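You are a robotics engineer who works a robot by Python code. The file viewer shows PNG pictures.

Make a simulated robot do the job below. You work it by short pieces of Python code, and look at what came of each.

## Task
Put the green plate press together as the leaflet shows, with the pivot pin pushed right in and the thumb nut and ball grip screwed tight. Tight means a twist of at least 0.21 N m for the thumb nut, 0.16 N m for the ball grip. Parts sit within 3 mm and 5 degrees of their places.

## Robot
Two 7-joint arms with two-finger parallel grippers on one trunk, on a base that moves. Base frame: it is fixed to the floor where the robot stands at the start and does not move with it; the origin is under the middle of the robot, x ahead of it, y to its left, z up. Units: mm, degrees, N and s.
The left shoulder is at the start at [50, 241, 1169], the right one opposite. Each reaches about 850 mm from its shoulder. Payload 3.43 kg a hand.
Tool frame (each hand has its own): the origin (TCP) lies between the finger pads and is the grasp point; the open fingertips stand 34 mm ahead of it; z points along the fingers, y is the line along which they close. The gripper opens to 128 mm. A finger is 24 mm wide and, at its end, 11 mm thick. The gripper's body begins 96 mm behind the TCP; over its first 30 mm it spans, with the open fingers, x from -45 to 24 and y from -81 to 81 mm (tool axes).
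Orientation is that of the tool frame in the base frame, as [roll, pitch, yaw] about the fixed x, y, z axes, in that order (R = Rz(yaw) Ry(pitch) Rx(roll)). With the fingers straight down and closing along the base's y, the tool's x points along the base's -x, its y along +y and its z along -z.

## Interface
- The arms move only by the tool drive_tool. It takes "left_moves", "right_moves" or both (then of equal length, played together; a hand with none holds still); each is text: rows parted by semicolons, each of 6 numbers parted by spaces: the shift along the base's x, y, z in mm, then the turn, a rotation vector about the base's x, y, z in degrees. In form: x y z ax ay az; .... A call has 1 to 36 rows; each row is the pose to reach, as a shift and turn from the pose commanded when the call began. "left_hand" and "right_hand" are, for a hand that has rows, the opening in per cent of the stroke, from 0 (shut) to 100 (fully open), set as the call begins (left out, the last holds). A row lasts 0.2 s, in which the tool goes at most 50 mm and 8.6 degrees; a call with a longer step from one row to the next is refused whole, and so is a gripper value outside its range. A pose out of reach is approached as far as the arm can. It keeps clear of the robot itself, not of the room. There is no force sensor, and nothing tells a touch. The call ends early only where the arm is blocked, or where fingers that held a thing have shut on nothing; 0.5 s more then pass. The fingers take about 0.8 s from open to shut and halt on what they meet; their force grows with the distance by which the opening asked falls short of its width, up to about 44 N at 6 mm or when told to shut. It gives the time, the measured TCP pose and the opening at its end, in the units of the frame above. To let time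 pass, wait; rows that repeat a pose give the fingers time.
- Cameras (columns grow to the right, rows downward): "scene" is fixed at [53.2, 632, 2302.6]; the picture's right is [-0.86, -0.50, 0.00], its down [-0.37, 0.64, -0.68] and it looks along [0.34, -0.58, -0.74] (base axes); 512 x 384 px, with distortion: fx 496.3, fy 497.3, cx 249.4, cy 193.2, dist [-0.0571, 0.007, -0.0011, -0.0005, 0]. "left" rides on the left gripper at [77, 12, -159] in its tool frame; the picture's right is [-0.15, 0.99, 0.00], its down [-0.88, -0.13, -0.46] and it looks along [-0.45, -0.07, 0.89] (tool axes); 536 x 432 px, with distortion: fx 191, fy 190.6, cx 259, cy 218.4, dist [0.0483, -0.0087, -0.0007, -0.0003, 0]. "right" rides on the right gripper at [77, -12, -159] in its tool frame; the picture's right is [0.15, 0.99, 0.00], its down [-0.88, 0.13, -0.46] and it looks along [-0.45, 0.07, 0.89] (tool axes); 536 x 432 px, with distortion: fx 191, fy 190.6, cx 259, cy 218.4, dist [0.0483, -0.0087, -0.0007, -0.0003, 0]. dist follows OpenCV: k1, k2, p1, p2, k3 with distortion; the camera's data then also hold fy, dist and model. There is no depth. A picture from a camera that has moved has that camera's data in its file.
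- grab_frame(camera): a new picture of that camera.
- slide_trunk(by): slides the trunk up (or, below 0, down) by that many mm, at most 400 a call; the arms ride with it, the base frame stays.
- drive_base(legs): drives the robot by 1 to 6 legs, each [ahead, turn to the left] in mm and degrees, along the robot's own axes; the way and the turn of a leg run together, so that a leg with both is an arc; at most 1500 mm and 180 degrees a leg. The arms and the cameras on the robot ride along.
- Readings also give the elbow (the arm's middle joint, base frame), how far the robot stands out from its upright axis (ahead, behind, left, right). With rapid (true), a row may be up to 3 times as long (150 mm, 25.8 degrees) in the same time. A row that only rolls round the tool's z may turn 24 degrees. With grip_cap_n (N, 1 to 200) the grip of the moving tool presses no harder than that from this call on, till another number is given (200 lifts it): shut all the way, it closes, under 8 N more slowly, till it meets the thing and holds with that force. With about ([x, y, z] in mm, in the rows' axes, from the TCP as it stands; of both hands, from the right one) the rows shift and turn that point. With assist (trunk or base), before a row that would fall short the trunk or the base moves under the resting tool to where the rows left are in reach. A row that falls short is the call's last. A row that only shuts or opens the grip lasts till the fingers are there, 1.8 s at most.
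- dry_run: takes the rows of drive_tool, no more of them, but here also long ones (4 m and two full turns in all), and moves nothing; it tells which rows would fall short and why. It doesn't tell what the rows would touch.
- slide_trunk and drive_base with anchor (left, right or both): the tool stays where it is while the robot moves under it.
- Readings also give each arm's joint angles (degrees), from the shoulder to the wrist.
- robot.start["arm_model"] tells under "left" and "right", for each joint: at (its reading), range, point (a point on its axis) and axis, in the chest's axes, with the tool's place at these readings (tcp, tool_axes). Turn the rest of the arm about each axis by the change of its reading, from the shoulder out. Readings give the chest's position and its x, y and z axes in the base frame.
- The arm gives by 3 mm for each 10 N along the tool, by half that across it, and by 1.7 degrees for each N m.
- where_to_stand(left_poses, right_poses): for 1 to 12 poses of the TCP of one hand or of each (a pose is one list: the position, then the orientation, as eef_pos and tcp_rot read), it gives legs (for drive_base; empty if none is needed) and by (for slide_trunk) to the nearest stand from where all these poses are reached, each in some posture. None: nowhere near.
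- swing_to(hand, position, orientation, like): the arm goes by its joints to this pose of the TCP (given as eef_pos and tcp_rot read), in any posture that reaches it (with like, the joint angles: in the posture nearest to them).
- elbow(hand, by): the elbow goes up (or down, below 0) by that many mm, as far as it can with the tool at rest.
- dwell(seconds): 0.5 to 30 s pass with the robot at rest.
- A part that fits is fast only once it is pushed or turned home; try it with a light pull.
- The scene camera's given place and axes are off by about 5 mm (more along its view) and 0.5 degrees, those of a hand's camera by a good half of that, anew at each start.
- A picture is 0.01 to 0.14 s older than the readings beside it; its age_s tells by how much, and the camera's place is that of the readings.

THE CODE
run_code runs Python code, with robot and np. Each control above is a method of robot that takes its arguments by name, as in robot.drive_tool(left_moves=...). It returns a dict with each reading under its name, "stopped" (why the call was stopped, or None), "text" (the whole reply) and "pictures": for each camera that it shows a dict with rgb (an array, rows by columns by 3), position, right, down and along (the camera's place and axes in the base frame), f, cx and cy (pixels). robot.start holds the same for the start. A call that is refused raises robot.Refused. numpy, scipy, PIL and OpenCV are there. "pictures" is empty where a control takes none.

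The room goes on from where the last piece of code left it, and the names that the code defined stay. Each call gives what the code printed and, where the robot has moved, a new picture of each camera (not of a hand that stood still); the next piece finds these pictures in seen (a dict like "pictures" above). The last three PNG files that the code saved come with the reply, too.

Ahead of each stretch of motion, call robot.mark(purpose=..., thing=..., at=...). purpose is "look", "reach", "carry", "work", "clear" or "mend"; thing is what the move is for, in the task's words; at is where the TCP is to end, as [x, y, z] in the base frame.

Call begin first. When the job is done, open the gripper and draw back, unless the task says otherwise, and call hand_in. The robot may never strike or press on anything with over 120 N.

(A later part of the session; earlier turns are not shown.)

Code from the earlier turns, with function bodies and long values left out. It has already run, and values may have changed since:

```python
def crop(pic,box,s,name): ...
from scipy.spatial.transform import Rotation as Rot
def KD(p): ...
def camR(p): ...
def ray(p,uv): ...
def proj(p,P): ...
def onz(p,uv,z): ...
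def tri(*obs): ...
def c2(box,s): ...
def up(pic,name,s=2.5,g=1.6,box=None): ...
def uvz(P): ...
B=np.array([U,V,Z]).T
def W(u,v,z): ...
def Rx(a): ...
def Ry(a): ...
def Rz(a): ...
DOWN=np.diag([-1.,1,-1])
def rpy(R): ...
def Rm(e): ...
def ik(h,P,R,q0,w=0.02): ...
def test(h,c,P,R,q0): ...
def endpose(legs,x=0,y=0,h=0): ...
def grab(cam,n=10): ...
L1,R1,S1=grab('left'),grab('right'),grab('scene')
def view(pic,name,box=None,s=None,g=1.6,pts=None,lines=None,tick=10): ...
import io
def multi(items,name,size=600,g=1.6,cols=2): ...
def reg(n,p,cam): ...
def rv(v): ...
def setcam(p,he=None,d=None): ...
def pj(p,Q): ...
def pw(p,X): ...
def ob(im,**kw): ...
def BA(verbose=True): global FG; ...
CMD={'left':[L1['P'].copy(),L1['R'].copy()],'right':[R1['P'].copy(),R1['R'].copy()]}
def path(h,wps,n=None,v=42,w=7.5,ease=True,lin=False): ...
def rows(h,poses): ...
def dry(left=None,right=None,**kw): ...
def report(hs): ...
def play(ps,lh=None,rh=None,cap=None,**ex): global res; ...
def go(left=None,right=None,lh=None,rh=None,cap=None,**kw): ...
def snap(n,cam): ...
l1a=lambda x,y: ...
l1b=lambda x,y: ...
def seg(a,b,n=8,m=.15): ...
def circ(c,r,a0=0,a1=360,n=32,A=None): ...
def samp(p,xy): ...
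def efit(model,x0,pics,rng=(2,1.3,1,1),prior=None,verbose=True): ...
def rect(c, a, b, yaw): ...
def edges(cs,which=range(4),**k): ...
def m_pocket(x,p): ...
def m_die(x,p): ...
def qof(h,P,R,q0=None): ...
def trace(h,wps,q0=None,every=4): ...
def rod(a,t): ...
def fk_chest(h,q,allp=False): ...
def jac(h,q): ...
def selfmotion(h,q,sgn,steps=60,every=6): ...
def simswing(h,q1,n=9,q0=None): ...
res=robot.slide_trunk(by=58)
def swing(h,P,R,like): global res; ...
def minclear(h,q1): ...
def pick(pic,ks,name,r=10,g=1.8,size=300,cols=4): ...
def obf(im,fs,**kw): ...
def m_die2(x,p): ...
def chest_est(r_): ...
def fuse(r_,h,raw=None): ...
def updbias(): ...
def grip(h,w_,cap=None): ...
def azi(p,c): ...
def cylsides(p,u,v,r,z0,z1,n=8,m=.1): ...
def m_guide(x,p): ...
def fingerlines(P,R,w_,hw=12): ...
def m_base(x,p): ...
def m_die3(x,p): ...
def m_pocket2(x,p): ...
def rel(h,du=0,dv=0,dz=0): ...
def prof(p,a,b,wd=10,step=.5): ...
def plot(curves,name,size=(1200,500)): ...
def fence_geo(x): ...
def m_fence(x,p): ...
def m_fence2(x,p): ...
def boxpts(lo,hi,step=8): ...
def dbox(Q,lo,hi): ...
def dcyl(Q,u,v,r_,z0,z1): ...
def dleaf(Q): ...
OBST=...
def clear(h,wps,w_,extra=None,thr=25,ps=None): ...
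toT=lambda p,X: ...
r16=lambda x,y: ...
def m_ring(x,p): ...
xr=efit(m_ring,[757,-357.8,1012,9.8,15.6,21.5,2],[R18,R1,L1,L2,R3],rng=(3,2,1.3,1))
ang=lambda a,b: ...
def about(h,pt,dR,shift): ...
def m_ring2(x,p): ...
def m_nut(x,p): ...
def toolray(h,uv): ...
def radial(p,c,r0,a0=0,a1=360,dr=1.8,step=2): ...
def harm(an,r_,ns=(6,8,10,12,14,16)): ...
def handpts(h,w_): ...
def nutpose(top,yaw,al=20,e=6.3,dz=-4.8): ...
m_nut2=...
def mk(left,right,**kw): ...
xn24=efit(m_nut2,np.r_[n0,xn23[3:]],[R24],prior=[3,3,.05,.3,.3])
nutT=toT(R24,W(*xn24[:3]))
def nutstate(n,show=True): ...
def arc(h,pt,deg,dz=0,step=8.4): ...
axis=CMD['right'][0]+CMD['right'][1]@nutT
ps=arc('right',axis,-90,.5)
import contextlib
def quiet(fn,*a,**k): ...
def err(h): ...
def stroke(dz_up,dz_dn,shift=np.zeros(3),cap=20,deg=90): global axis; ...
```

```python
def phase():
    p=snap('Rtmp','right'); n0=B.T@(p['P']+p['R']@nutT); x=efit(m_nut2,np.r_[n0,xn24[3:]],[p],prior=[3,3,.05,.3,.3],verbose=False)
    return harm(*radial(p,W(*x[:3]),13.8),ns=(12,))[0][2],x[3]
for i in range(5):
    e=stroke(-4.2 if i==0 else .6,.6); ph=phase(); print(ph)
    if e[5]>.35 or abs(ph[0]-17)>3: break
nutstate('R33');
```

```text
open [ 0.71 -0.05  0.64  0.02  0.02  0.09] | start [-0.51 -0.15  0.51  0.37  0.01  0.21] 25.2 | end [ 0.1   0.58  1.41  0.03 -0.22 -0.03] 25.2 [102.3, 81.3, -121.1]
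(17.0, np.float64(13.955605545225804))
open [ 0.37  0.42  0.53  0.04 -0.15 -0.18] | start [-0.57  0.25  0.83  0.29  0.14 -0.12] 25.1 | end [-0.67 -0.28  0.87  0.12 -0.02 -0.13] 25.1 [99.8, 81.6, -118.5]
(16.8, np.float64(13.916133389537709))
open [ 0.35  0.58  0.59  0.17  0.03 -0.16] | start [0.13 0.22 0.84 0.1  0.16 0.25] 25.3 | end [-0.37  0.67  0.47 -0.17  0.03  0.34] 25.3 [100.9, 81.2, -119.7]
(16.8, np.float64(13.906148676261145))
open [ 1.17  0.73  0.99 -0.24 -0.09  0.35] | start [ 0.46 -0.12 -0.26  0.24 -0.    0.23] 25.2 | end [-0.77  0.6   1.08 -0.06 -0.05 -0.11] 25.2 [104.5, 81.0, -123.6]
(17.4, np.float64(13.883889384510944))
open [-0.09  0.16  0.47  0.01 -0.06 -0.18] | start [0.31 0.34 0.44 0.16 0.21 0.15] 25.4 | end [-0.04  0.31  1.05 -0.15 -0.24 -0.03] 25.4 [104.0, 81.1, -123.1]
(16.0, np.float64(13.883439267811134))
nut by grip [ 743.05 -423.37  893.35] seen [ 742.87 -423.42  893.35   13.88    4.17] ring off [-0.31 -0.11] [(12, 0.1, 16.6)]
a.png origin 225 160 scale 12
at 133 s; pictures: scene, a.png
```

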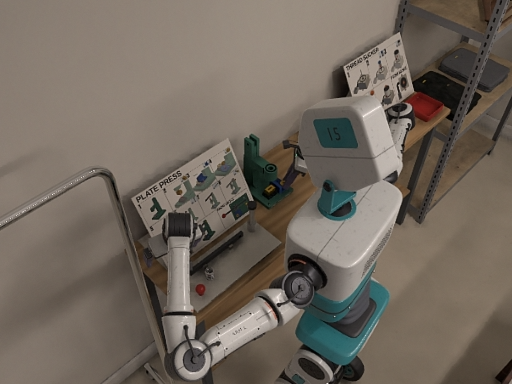

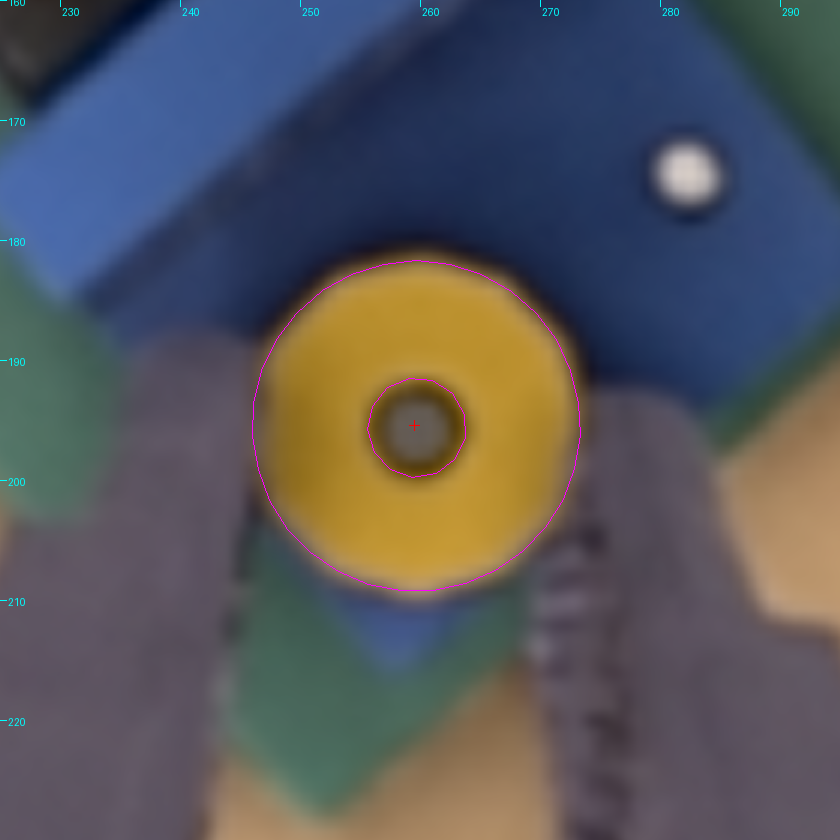

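```python
def stroke2(cap=20):
    quiet(grip,'right',31.5); e0=err('right')
    quiet(play,{'right':arc('right',axis,90,.5)}); quiet(grip,'right',0,cap)
    quiet(play,{'right':arc('right',axis,-75,-.4)}); e1=err('right'); w1=res['right_width']; ph1=phase()
    print('open',e0,'| 75',e1,w1,ph1)
    if abs((ph1[0]-2+15)%30-15)>4 or e1[5]>.55: return True
    quiet(play,{'right':arc('right',axis,-15,-.1)}); e2=err('right'); ph2=phase(); print('   90',e2,res['right_width'],ph2)
    return abs(ph2[0]-17)>4 or e2[5]>.55
done=stroke2()
if not done:
    for i in range(3):
        e=stroke(.5,.5); ph=phase(); print(ph)
        if e[5]>.42 or abs(ph[0]-17)>3: break
nutstate('R34');
```

```text
open [ 0.17  0.   -0.06 -0.18 -0.22 -0.06] | 75 [-0.65  0.22  1.19 -0.1  -0.01 -0.14] 25.1 (1.8, np.float64(13.813785200424011))
   90 [-0.6   0.29  1.   -0.23 -0.03 -0.23] 25.1 (16.4, np.float64(13.821606405338509))
open [-0.37 -0.02  0.3  -0.26 -0.05  0.19] | start [-0.28  0.52  1.04  0.12  0.09 -0.07] 25.6 | end [ 0.12  0.64  1.55 -0.09 -0.25  0.03] 25.6 [104.1, 81.1, -123.1]
(17.3, np.float64(13.813474296091032))
open [ 0.53  0.32  0.33  0.31  0.08 -0.09] | start [-0.22  0.57  0.3   0.27 -0.05  0.24] 25.2 | end [ 0.16  0.11 -0.53 -0.22 -0.02  0.06] 25.5 [97.4, 81.3, -116.2]
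(17.2, np.float64(13.82087571982714))
open [-0.32  0.3  -0.55 -0.28  0.05  0.11] | start [-0.16 -0.22  1.05  0.24  0.04 -0.08] 25.5 | end [-0.44  0.39 -1.37 -0.18  0.    0.17] 25.5 [99.0, 81.2, -118.1]
(17.1, np.float64(13.81091628840455))
nut by grip [ 742.84 -423.22  891.54] seen [ 742.56 -423.25  891.54   13.82    4.25] ring off [-0.8  -1.25] [(12, 0.07, 16.3)]
a.png origin 225 160 scale 12
at 162 s; pictures: scene, a.png
```

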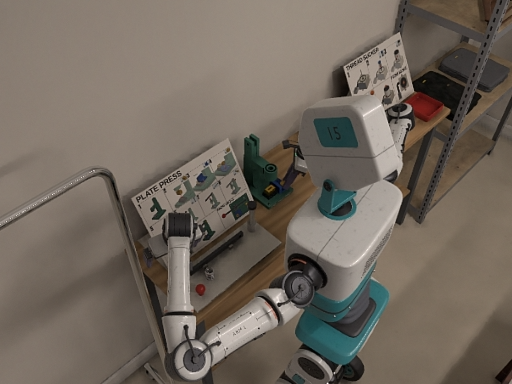

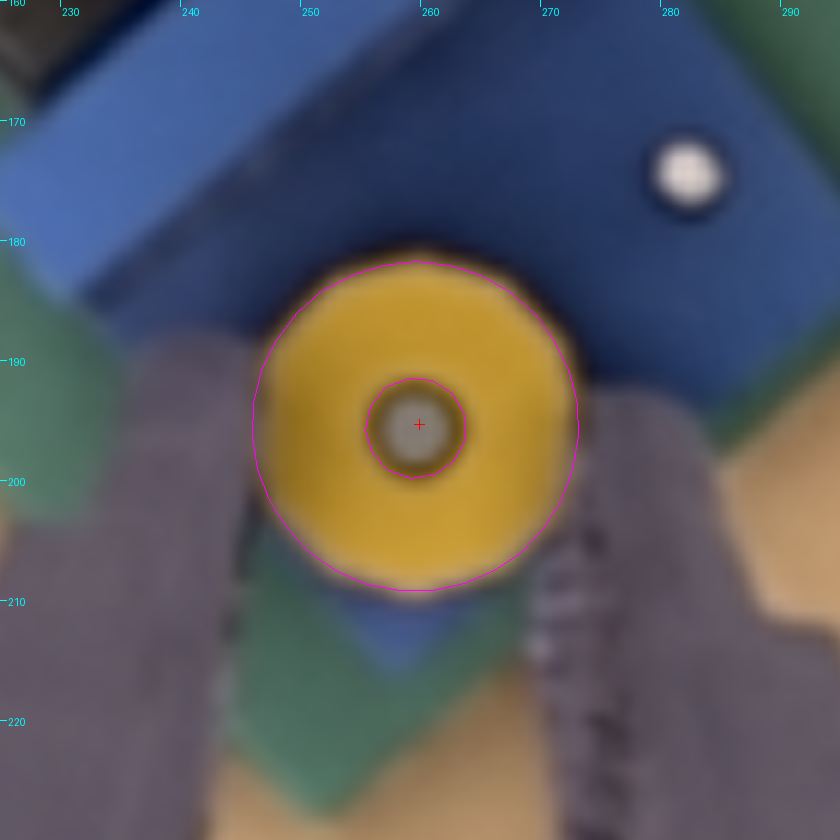

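```python
for i in range(3):
    if stroke2(): break
nutstate('R35');
```

```text
open [ 0.48  0.25 -1.75  0.05  0.11  0.03] | 75 [-0.53 -0.39  0.88 -0.11 -0.22  0.24] 25.4 (2.7, np.float64(13.73654346776764))
   90 [-0.24  0.5   1.39 -0.2  -0.05 -0.13] 25.4 (17.6, np.float64(13.756427719160325))
open [ 0.06  0.69  0.79 -0.17 -0.02 -0.09] | 75 [-0.16  0.21  0.75  0.13 -0.11 -0.01] 25.2 (0.7, np.float64(13.766953779623874))
   90 [-0.19  0.31  1.06  0.08 -0.27  0.12] 25.1 (17.1, np.float64(13.79405206255017))
open [ 0.28  0.39  1.54  0.11 -0.31  0.03] | 75 [ 0.22  1.12  1.05 -0.07 -0.42  0.55] 26.9 (27.0, np.float64(13.779718987206067))
nut by grip [ 743.16 -422.55  893.26] seen [ 742.48 -423.36  893.26   13.78    4.31] ring off [-0.38  0.34] [(12, 0.08, 27.5)]
a.png origin 225 160 scale 12
at 185 s; pictures: scene, right, a.png
```

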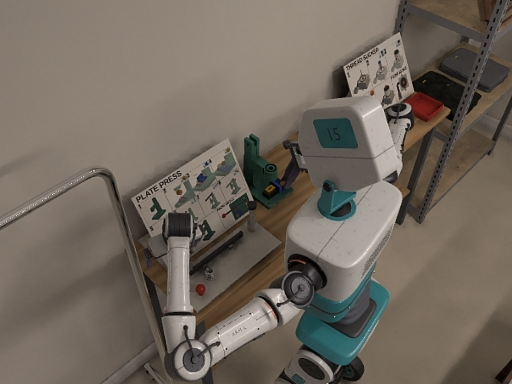

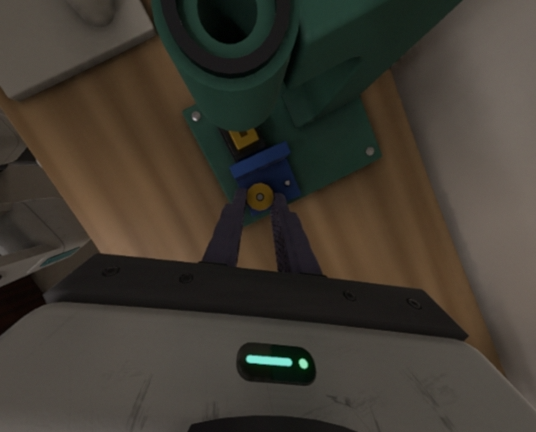

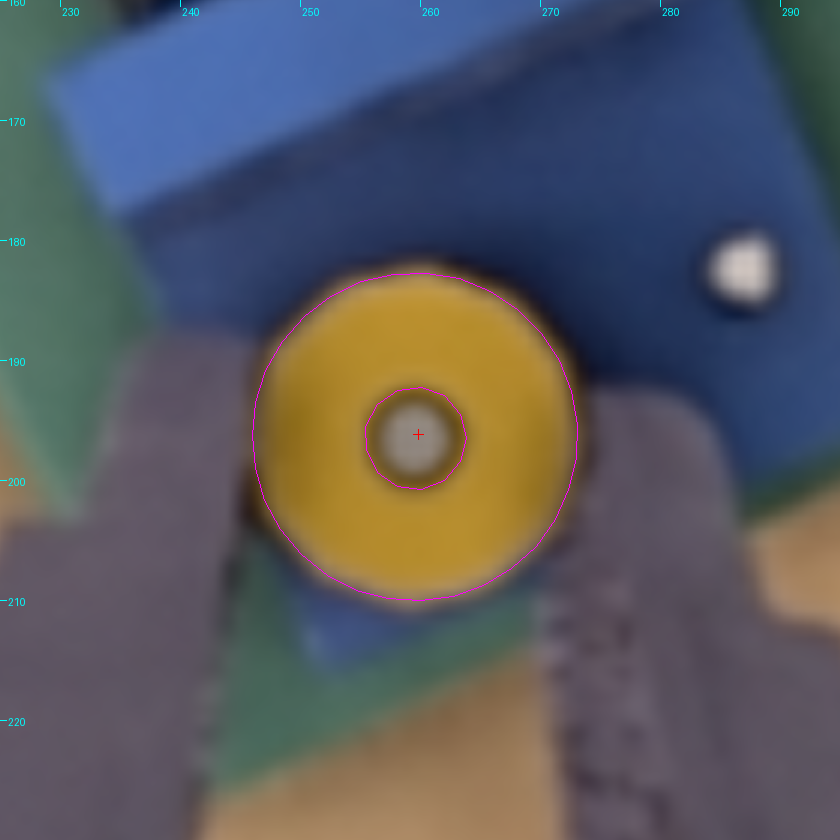

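```python
play({'right':[tuple(CMD['right'])]+arc('right',axis,-14,0,5)},rh=0,cap=32)
e_load=err('right'); print(phase())
nutstate('R36',False)
robot.mark(purpose='clear',thing='thumb nut',at=rel('right',-10,-15,40).round().tolist())
grip('right',32); print('load',e_load-err('right'),phase())
nutstate('R37');
```

```text
right at [ 728.8 -434.6  916.2] err [-1.03  0.22  0.97] rot [-0.    0.05  0.29] w 26.9 q [102.1, 81.3, -120.9, 118.3, -100.0, 52.7, 7.0]
stopped None trunk [-398.0, 3.0] base [220.2, -216.7, -6.3]
(27.5, np.float64(13.759182652248679))
nut by grip [ 741.92 -423.51  892.95] seen [ 741.97 -423.34  892.95   13.75    4.26] ring off [-0.92  0.06] [(12, 0.08, 27.8)]
right at [ 728.9 -434.6  916.3] err [-0.9   0.18  1.05] rot [-0.02  0.01  0.04] w 32.1 q [102.1, 81.3, -120.9, 118.4, -100.3, 52.7, 7.5]
stopped None trunk [-398.0, 3.0] base [220.2, -216.7, -6.3]
load [-0.14  0.04 -0.08  0.02  0.04  0.24] (28.9, np.float64(13.876028776476177))
nut by grip [ 742.09 -423.66  893.01] seen [ 742.08 -423.31  893.01   13.88    4.24] ring off [-0.86  0.17] [(12, 0.09, 28.0)]
a.png origin 225 160 scale 12
at 187 s; pictures: scene, right, a.png
```

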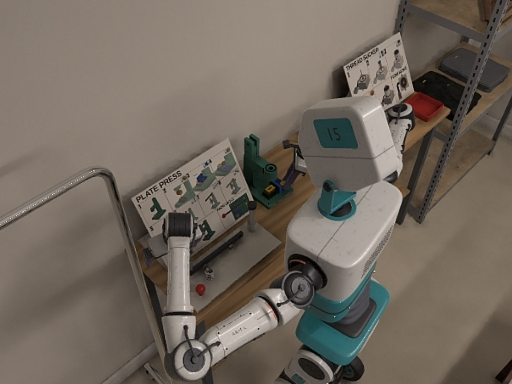

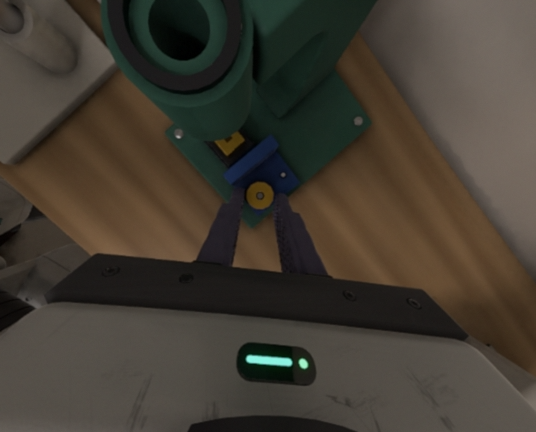

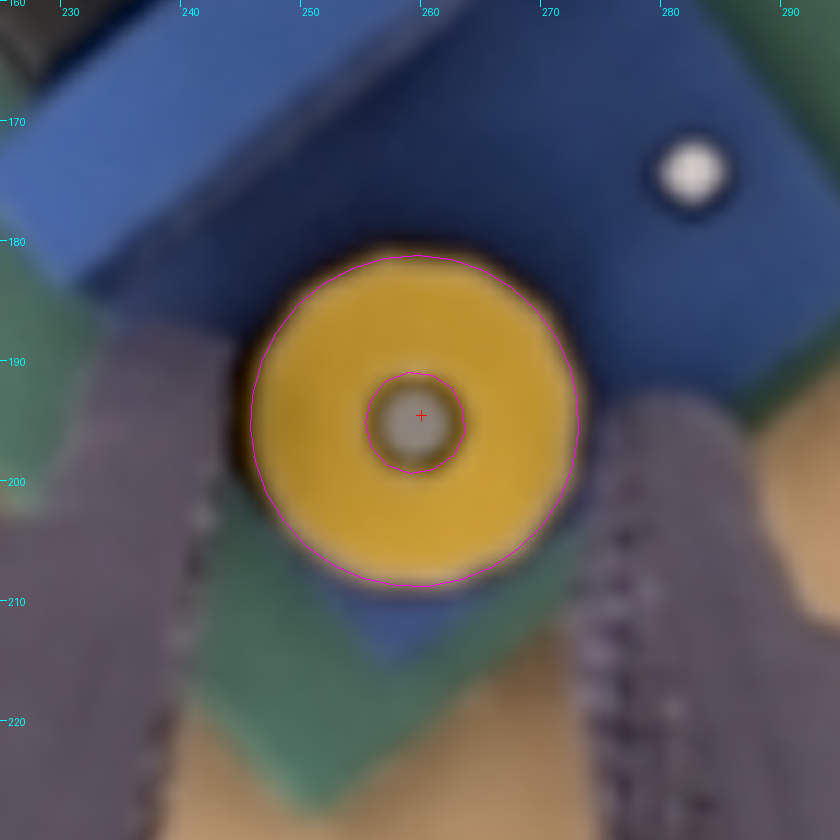

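```python
robot.mark(purpose='work',thing='thumb nut',at=CMD['right'][0].round().tolist())
ps=[(P+W(.8,.8,0),R) for P,R in arc('right',axis,10,-2)]
play({'right':ps}); e0=err('right')
grip('right',0,36); e1=err('right')
play({'right':arc('right',axis,-5,0,2.5)}); e2=err('right'); print(phase())
grip('right',32); e3=err('right'); print('load',e2-e3,'Nm',(e2-e3)[5]/1.7,phase())
```

```text
right at [ 732.4 -435.   913.9] err [-0.3   1.12  0.72] rot [ 0.02 -0.01  0.22] w 32.1 q [103.3, 80.3, -122.4, 114.6, -93.1, 51.7, -8.5]
stopped None trunk [-398.0, 3.0] base [220.2, -216.7, -6.3]
right at [ 732.5 -435.   913.9] err [-0.24  1.13  0.72] rot [0.05 0.02 0.24] w 26.5 q [103.3, 80.3, -122.4, 114.6, -93.1, 51.7, -8.5]
stopped None trunk [-398.0, 3.0] base [220.2, -216.7, -6.3]
right at [ 732.4 -434.2  914. ] err [0.73 0.96 0.81] rot [-0.17 -0.13  0.66] w 26.9 q [103.0, 80.6, -122.2, 116.3, -96.8, 51.7, -0.9]
stopped None trunk [-398.0, 3.0] base [220.2, -216.7, -6.3]
(27.7, np.float64(13.88571475162086))
right at [ 731.5 -435.2  914.3] err [-0.2  -0.03  1.06] rot [-0.09 -0.16  0.15] w 31.9 q [103.0, 80.8, -122.2, 116.6, -97.2, 51.7, -0.2]
stopped None trunk [-398.0, 3.0] base [220.2, -216.7, -6.3]
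load [ 0.93  0.99 -0.25 -0.09  0.03  0.51] Nm 0.2971993581200855 (28.8, np.float64(14.000319428736265))
at 190 s; pictures: scene, right
```

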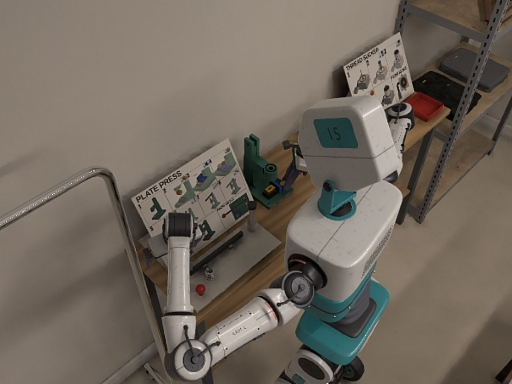

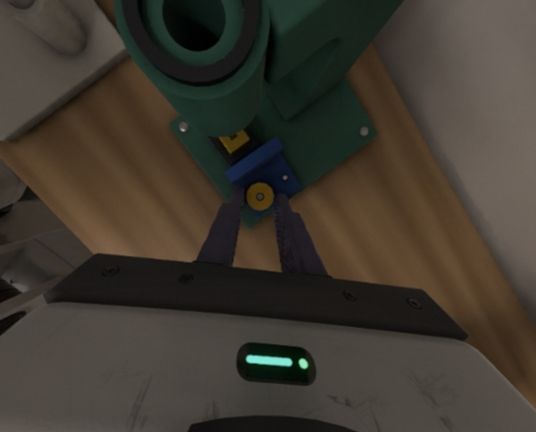

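```python
def m_spring(x,p):
    u,v,z,r_=x; a,_=azi(p,W(u,v,z)); return cylsides(p,u,v,r_,862,z,10)+[circ(W(u,v,z),r_,a+110,a+250,14)]
xs=efit(m_spring,[647.5,56.7,897,15],[R22,R23,R6,L4,L1],rng=(3,2,1.5,1.2))
multi([(p,pw(p,W(xs[0],xs[1],880)),r_,dict(lines=m_spring(xs,p)+[(circ(W(xs[0],xs[1],859),xs[3]),'yellow')],g=2)) for p,r_ in((R22,38),(R23,40),(R8,28),(L4,18))],'a.png')
OBST['nut']=lambda Q:dcyl(Q,743.1,-423.5,14,874,892)
OBST['lever']=lambda Q:dbox(Q,(684,-143,850),(706,103,890))
OBST['pin']=lambda Q:dcyl(Q,699.5,148,13,850,927)
OBST['ball']=lambda Q:dcyl(Q,623,122,16,850,903)
Ps,Rs=nutpose(W(*xs[:3]),-90,al=20,e=10,dz=-14)
wr=[(rel('right',-8,-9,32),None),(W(655,-400,972),B@Rz(-115)@Ry(12)@DOWN),(W(618,-215,985),B@Rz(-95)@Ry(12)@DOWN),(Ps+W(-8,-35,60),Rs),(Ps+W(0,0,30),Rs)]
clear('right',wr+[(Ps,Rs)],44,thr=20); dry(None,wr+[(Ps,Rs)]); trace('right',wr+[(Ps,Rs)])
```

```text
['R22', 'R23', 'R6', 'L4', 'L1'] [648.61  56.78 900.11  12.03] +- [0.1  0.17 0.23 0.08] rms 0.51
  near ('finger', 'fence') 2.2 [ 731.  -437.8  919.8]
  near ('finger', 'nut') 6.3 [ 731.  -437.8  919.8]
  near ('finger', 'ram') 16.8 [ 616.3 -202.1  985. ]
  near ('finger', 'lever') 2.4 [648.6  44.2 914.1]
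every row is in reach
0 [ 727.7 -441.9  935.3] [ 106.   84. -120.  118.  -95.   56.   -2.] 0.0 [ 442.7 -680.8 1231. ]
4 [ 650.6 -382.2  974.7] [ 110.   79. -116.  131.  -90.   71.   -9.] 0.0 [ 462.7 -673.1 1243.8]
8 [ 618.3 -216.7  985. ] [ 106.   45. -109.  130.  -88.   65.    7.] 0.0 [ 599.4 -558.3 1283. ]
12 [629.1 -50.5 979.9] [ 100.   17. -104.  110.  -88.   59.   12.] 0.0 [ 653.7 -414.1 1272.4]
16 [648.6  44.2 914.1] [  90.    0. -107.   87.  -91.   54.    6.] 0.0 [ 652.5 -325.  1220.8]
at 190 s; pictures: scene, a.png
```

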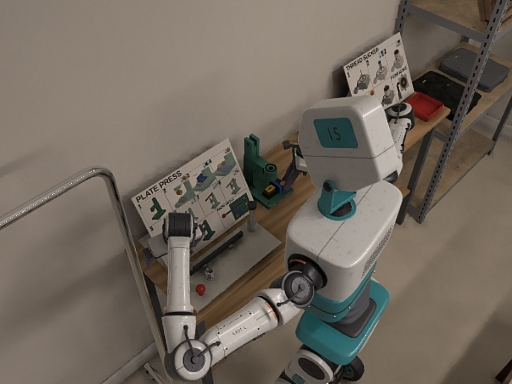

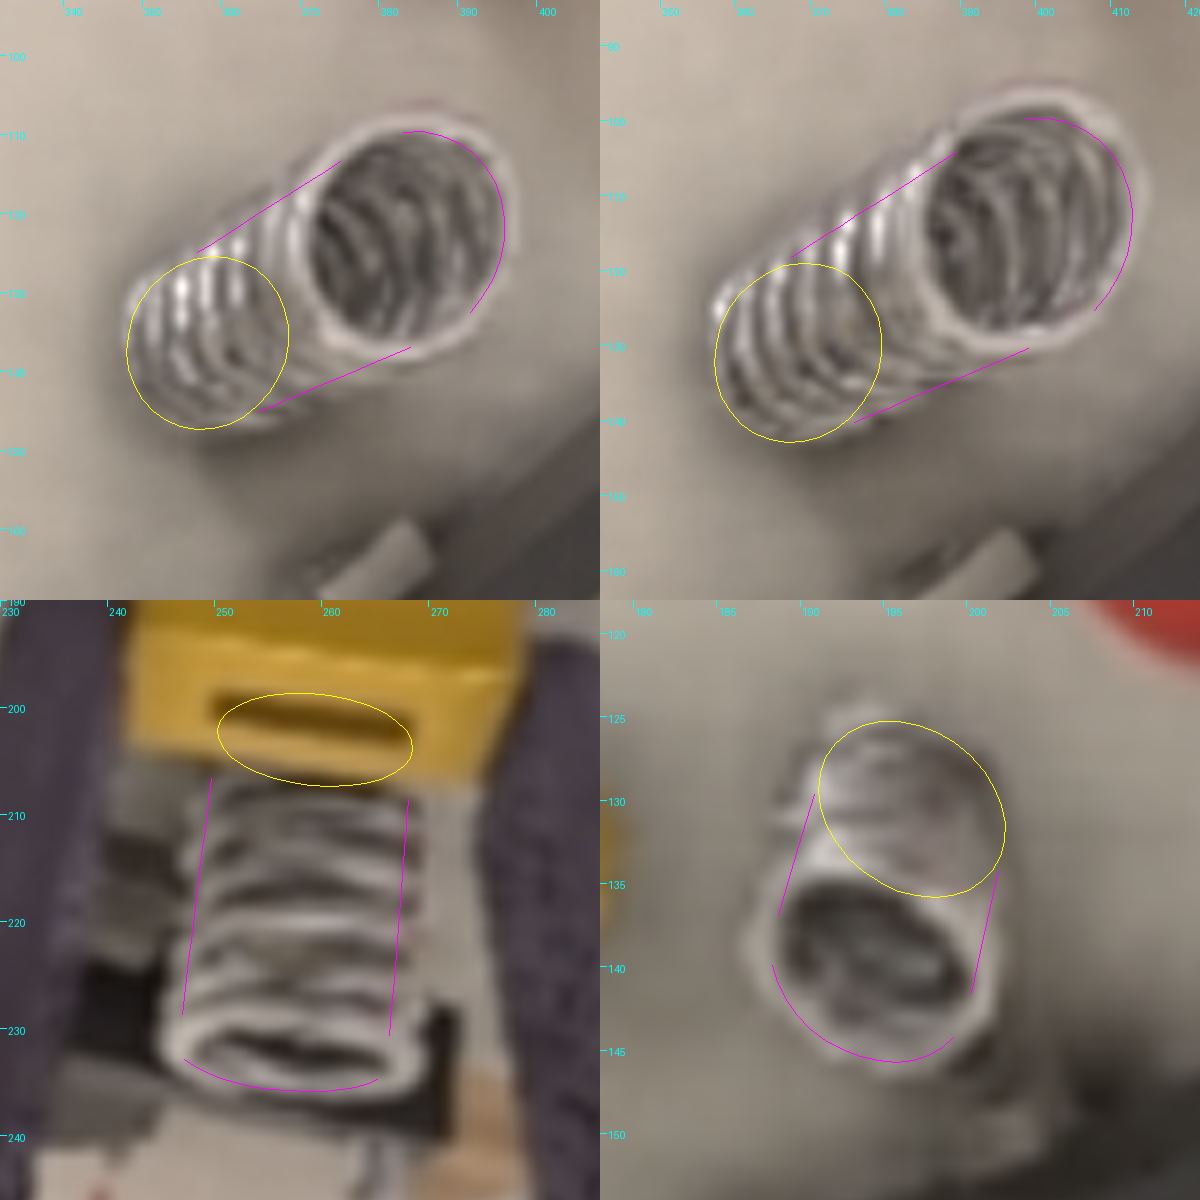

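```python
Ps,Rs=nutpose(W(648.3,56.8,900),-90,al=20,e=10,dz=-14)
wr=[(rel('right',-8,-5,33),None),(W(655,-392,972),B@Rz(-115)@Ry(12)@DOWN),(W(616,-215,985),B@Rz(-95)@Ry(12)@DOWN),(Ps+W(-8,-35,60),Rs),(Ps+W(0,0,32),Rs)]
robot.mark(purpose='reach',thing='spring',at=Ps.round().tolist())
go(None,wr,rh=36)
snap('R38','right')
def m_sp2(x,p):
    u,v,z,r0,r1=x; return [circ(W(u,v,z),r0),circ(W(u,v,z),r1)]
xs38=efit(m_sp2,[648.3,56.8,899,11.3,14],[R38],prior=[3,3,.05,.5,.5])
view(R38,'a.png',(215,150,305,240),10,g=1.8,lines=m_sp2(xs38,R38))
```

```text
right at [647.9  43.5 945.6] err [-0.37 -0.65 -0.37] rot [-0.12  0.1   0.27] w 35.7 q [93.9, 0.9, -105.1, 88.6, -87.3, 55.3, 5.2]
stopped None trunk [-398.0, 3.0] base [220.2, -216.7, -6.3]
['R38'] [648.71  57.64 899.    11.93  13.09] +- [0.12 0.13 0.05 0.12 0.13] rms 0.4
a.png origin 215 150 scale 10
at 194 s; pictures: scene, right, a.png
```

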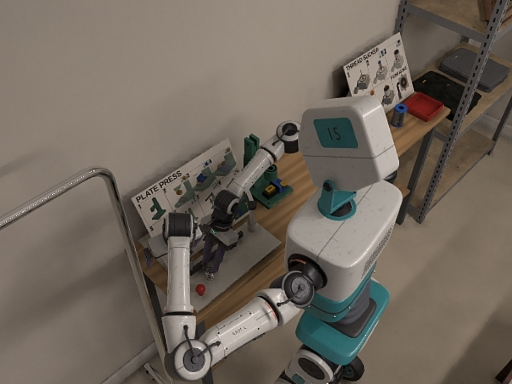

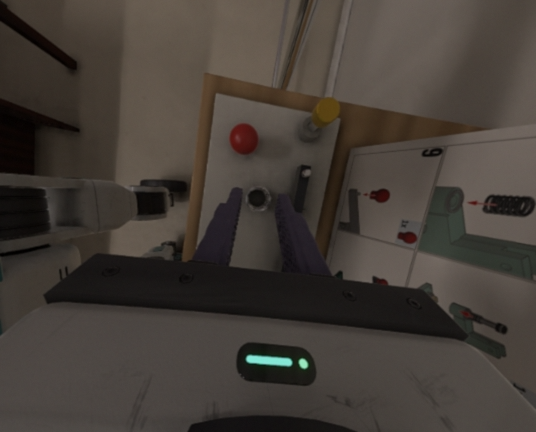

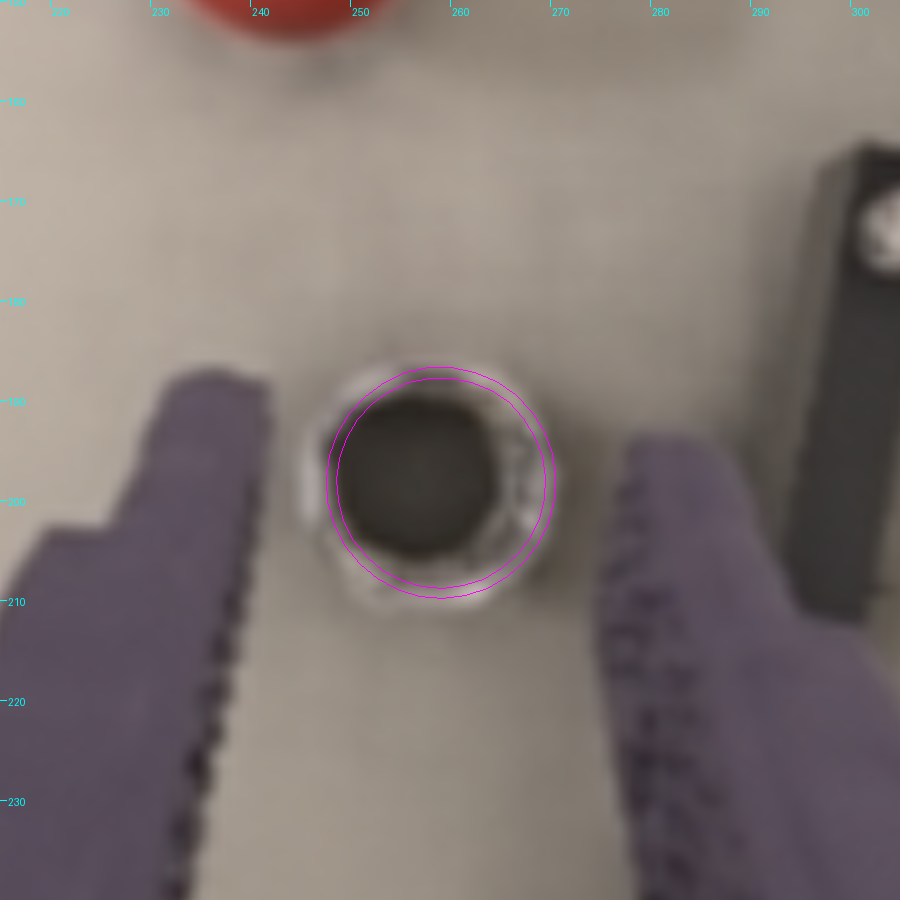

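```python
go(None,[(Ps+W(-.4,.8,0),Rs)],v=16)
grip('right',0,14)
snap('R39','right')
ra=view(R39,'a.png',(225,165,295,235),12,g=1.8,lines=[circ(W(647.6,57.3,899),14)])
sprT=toT(R39,W(647.6,57.3,859))
Pg=W(757,-357.9,1010.8)-Rs@sprT; print(uvz(Pg))
wr=[(rel('right',-2,-8,55),None),(W(650,-110,1075),None),(W(700,-260,1108),None),(Pg+W(-6,8,26),None),(Pg+W(0,0,8),None)]
sprP=toT(R39,[W(647.6,57.3,0)+q for q in boxpts((-14,-14,859),(14,14,900))])
clear('right',wr+[(Pg,None)],28,sprP); dry(None,wr+[(Pg,None)]); trace('right',wr+[(Pg,None)])
```

```text
right at [647.2  45.1 913.9] err [-0.69  0.16 -0.04] rot [-0.13  0.03  0.24] w 35.7 q [90.7, -0.1, -107.5, 87.0, -90.2, 52.8, 5.5]
stopped None trunk [-398.0, 3.0] base [220.2, -216.7, -6.3]
right at [646.7  45.5 913.9] err [-1.23  0.49 -0.07] rot [-0.13  0.03  0.29] w 29.9 q [90.7, -0.2, -107.5, 87.0, -90.2, 52.8, 5.5]
stopped None trunk [-398.0, 3.0] base [220.2, -216.7, -6.3]
a.png origin 225 165 scale 12
[ 756.4 -369.8 1065.5]
  near ('finger', 'lever') 11.3 [647.7  44.8 920.3]
  near ('held', 'bench') 9.6 [647.7  44.8 920.3]
  near ('held', 'lever') 18.7 [647.7  44.8 920.3]
  near ('held', 'guide') 0.0 [ 756.4 -369.8 1065.5]
  near ('held', 'arm') 0.8 [ 756.4 -369.8 1065.5]
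  near ('finger', 'guide') 17.4 [ 756.4 -369.8 1065.5]
  near ('finger', 'arm') 19.4 [ 756.4 -369.8 1065.5]
every row is in reach
0 [647.1  43.4 936.4] [  93.    1. -106.   89.  -89.   54.    6.] 0.0 [ 652.7 -327.2 1237.8]
4 [ 643.1  -63.2 1055.4] [106.  22. -97. 110. -78.  64.   4.] 0.0 [ 643.1 -443.5 1303.2]
8 [ 684.7 -218.6 1104.6] [109.  50. -94. 115. -68.  76. -17.] 0.0 [ 579.8 -579.5 1296.2]
12 [ 753.3 -365.9 1086.5] [106.  66. -96. 101. -67.  84. -46.] 0.0 [ 524.8 -637.3 1265.5]
13 [ 756.4 -369.8 1065.5] [104.  66. -97. 101. -69.  81. -48.] 0.0 [ 523.7 -638.9 1259.3]
at 196 s; pictures: scene, right, a.png
```

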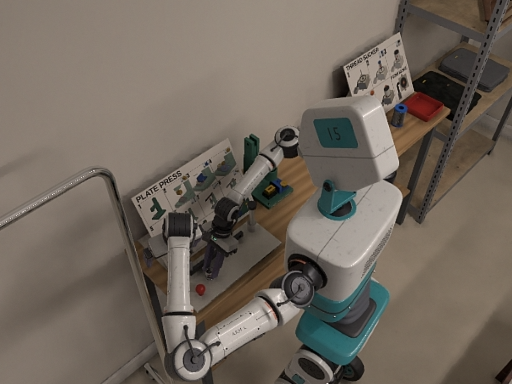

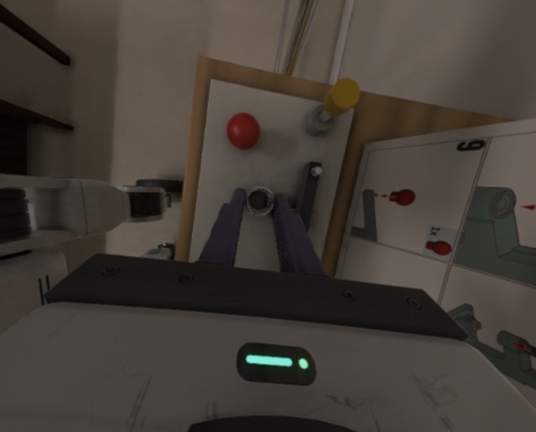

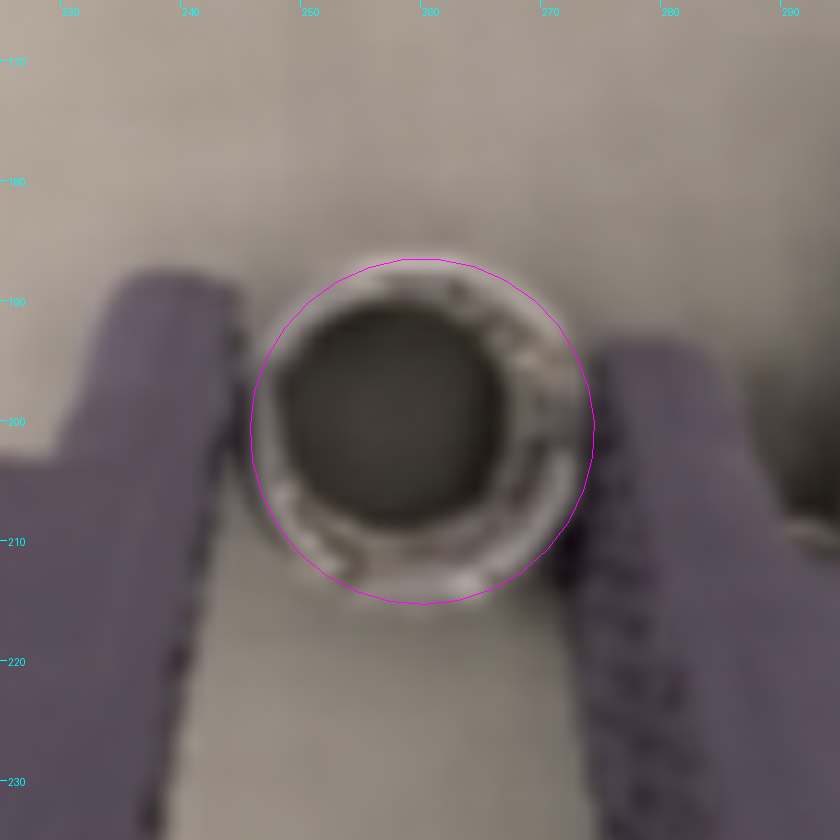

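```python
sprT=toT(R39,W(647.2,57.4,859))
Pg=W(757,-357.9,1010.8)-Rs@sprT
wr=[(rel('right',-2,-8,55),None),(W(650,-110,1075),None),(W(700,-260,1105),None),(Pg+W(-6,8,24),None),(Pg+W(0,0,7),None)]
robot.mark(purpose='carry',thing='spring',at=Pg.round().tolist())
go(None,wr)
snap('R40','right')
def m_ring3(x,p):
    u,v,z,r1,r2,r3,dz=x; c=W(u,v,z); return [circ(c,r3,40,140,12),circ(c,r3,245,295,8)]
a40=efit(m_ring3,xr,[R40],prior=[3,3,.05,.01,.01,.3,.01])
sb=R40['P']+R40['R']@sprT; print(uvz(sb))
view(R40,'a.png',(225,165,295,235),12,g=1.8,lines=[circ(sb+[0,0,40],14)]+m_ring3(a40,R40))
view(R40,'b.png',(310,160,430,260),8,g=1.8)
```

```text
right at [ 756.4 -370.5 1073. ] err [-0.35 -0.64  0.59] rot [-0.04  0.15  0.23] w 29.8 q [105.2, 66.1, -97.0, 100.5, -67.8, 82.4, -48.0]
stopped None trunk [-398.0, 3.0] base [220.2, -216.7, -6.3]
['R40'] [ 756.27 -357.47 1013.73   10.03   16.36   20.57    2.9 ] +- [0.27 0.17 0.05 0.01 0.01 0.15 0.01] rms 0.2
[ 756.6 -358.5 1018.3]
a.png origin 225 165 scale 12
b.png origin 310 160 scale 8
at 199 s; pictures: scene, right, a.png, b.png
```

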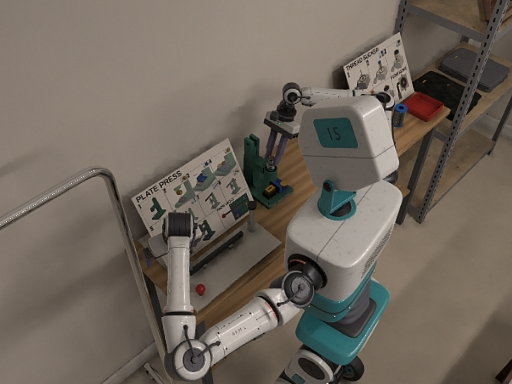

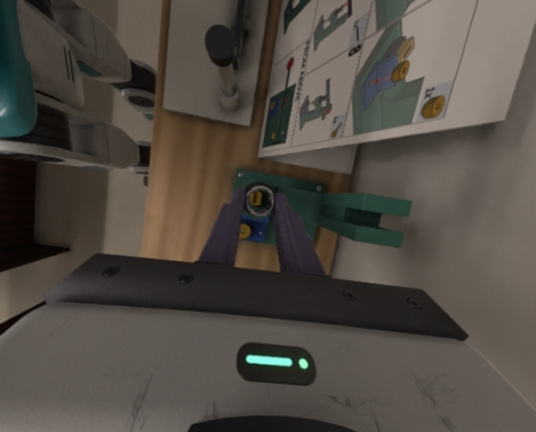

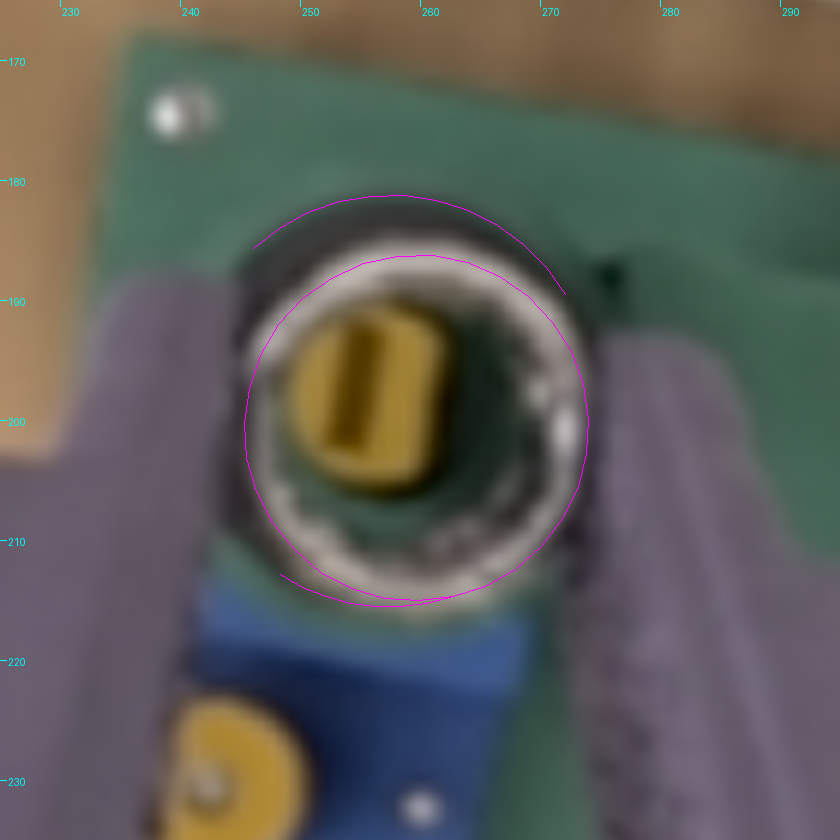

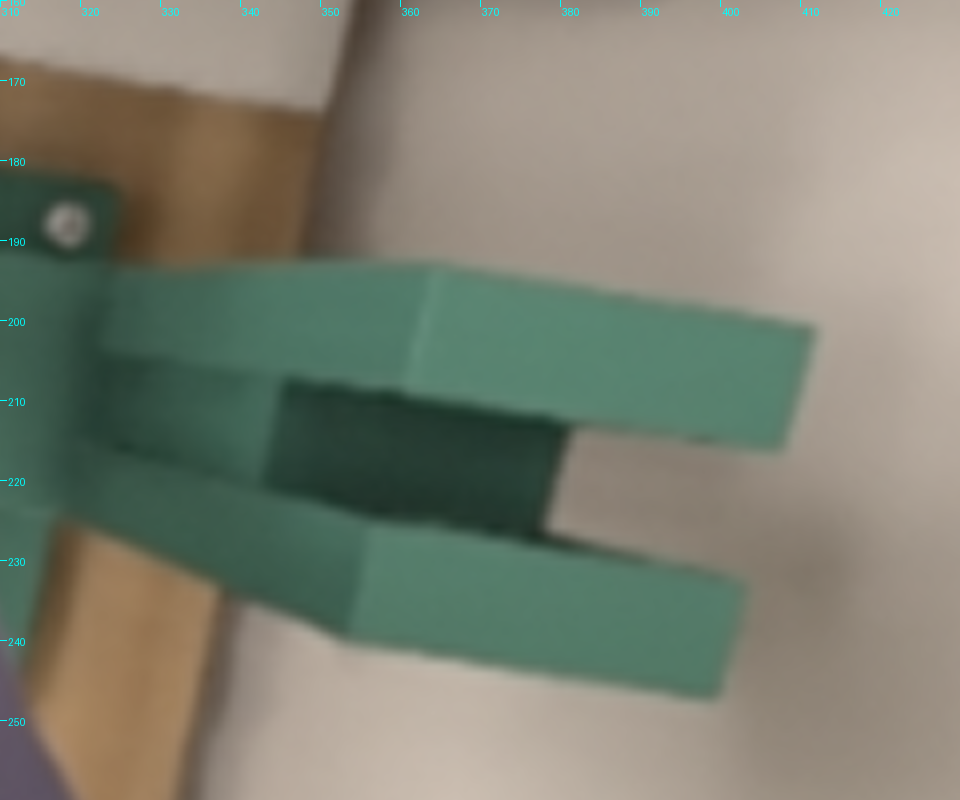

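```python
go(None,[(rel('right',.2,.7,-2),None),(rel('right',.2,.7,-8.2),None)],v=3,ease=False)
snap('R41','right'); sb=R41['P']+R41['R']@sprT; print(uvz(sb))
robot.mark(purpose='clear',thing='spring',at=rel('right',0,0,35).round().tolist())
if sb[2]<1012.3:
    grip('right',46)
    snap('R42','right')
    multi([(p,(259,200),28,dict(lines=[circ(W(757,-357.9,1051),14),(circ(W(757,-357.9,1013.7),20.8),'yellow')],g=2)) for p in(R41,R42)],'a.png')
```

```text
right at [ 756.9 -369.  1064.8] err [-0.09  0.21  0.59] rot [-0.18 -0.06  0.15] w 29.8 q [104.3, 66.1, -97.2, 101.0, -68.6, 81.2, -47.8]
stopped None trunk [-398.0, 3.0] base [220.2, -216.7, -6.3]
[ 757.3 -357.  1010.1]
right at [ 757.3 -369.3 1064.9] err [ 0.27 -0.05  0.64] rot [-0.17 -0.08  0.15] w 45.9 q [104.3, 66.1, -97.2, 100.9, -68.6, 81.2, -47.9]
stopped None trunk [-398.0, 3.0] base [220.2, -216.7, -6.3]
at 201 s; pictures: scene, right, a.png
```

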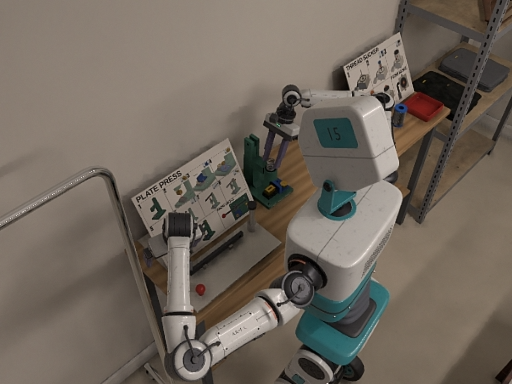

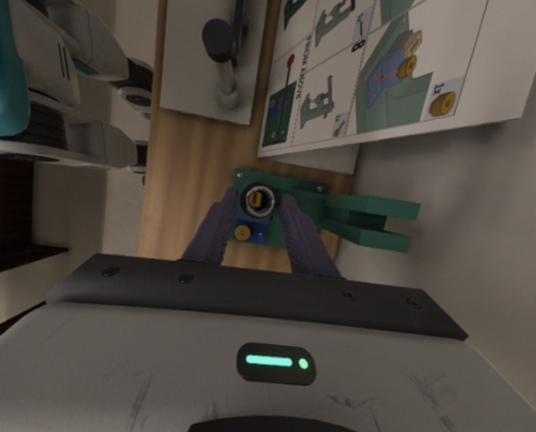

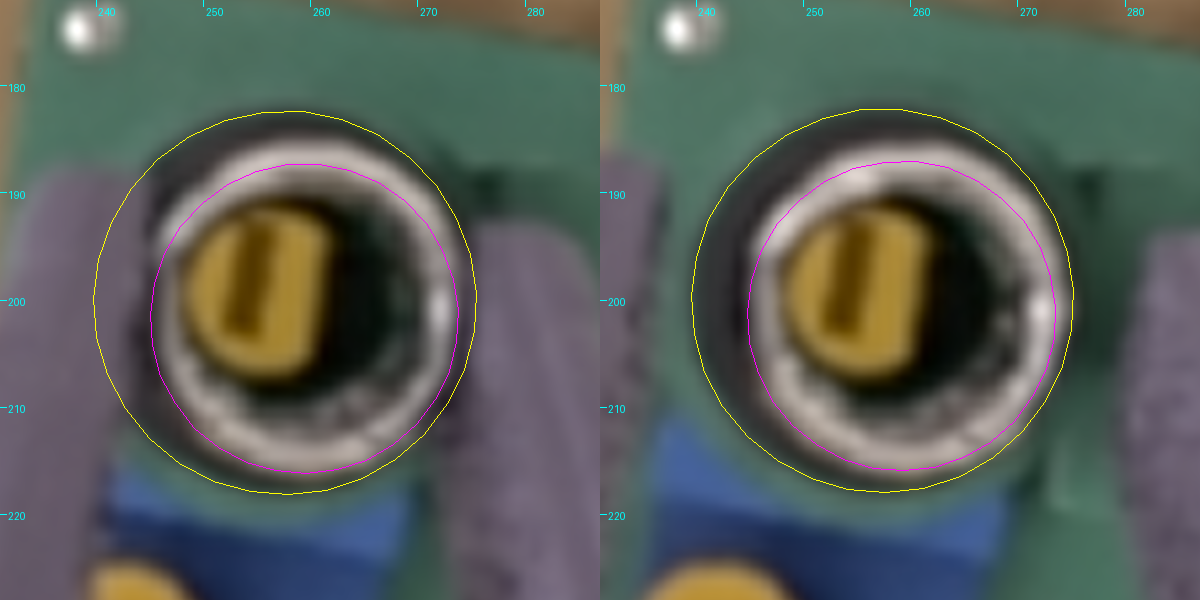

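```python
multi([(R40,(350,70),85,dict(g=1.8)),(R38,(470,280),70,dict(g=1.8)),(R2,(440,285),50,dict(g=1.6)),(R22,(490,325),46,dict(g=2))],'a.png')
def m_ram(x,p):
    u,v,z,r_,hh,rs,u0,v0=x; a,_=azi(p,W(u,v,z))
    top=cylsides(p,u,v,rs,z-hh-20,z,2,0); bot=cylsides(p,u0,v0,rs,890,z,2,0)
    return [circ(W(u,v,z),r_),circ(W(u,v,z-hh),r_,a-75,a+75,14)]+[seg(b[0],t[0],10,.1) for b,t in zip(bot,top)]
xm=efit(m_ram,[690.7,-191.7,997,16,13,9,690.7,-191.7],[R2,R3,L2,R40,R41],rng=(3,2,1.3,1))
def m_fork(x,p):
    u,v,z,yaw,a,w_,g,dep=x; A=B@Rz(yaw); f=lambda i,j,k=0:W(u,v,z)+A@np.array([i,j,k]); ls=[]
    for sg in(1,-1):
        ls+=edges([f(-a/2,sg*g/2),f(-a/2,sg*w_/2),f(a/2,sg*w_/2),f(a/2,sg*g/2)],n=8)
    ls.append(seg(f(-a/2,-g/2,-dep),f(-a/2,g/2,-dep),5,.25))
    return ls
xk=efit(m_fork,[856.5,-360.2,1100,-1.4,36,39,13,45],[R40,R41,L2,L3],rng=(3,3,2,1.3,1))
multi([(p,pw(p,W(*xk[:3])-[0,0,12]),r_,dict(lines=m_fork(xk,p),g=2)) for p,r_ in((R41,48),(L2,28))]+[(p,pw(p,W(691,-192,950)),55,dict(lines=m_ram(xm,p),g=2)) for p in(R2,R41)],'b.png')
```

```text
['R2', 'R3', 'L2', 'R40', 'R41'] [ 690.79 -191.13  998.37   16.81   12.54   10.04  691.31 -192.02] +- [0.05 0.06 0.08 0.04 0.13 0.07 0.18 0.23] rms 0.29
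['R40', 'R41', 'L2', 'L3'] [ 841.65 -359.51 1101.59   -1.14   21.42   37.46   12.32   30.2 ] +- [0.35 0.04 0.18 0.18 0.63 0.1  0.09 0.45] rms 0.27
at 201 s; pictures: a.png, b.png
```

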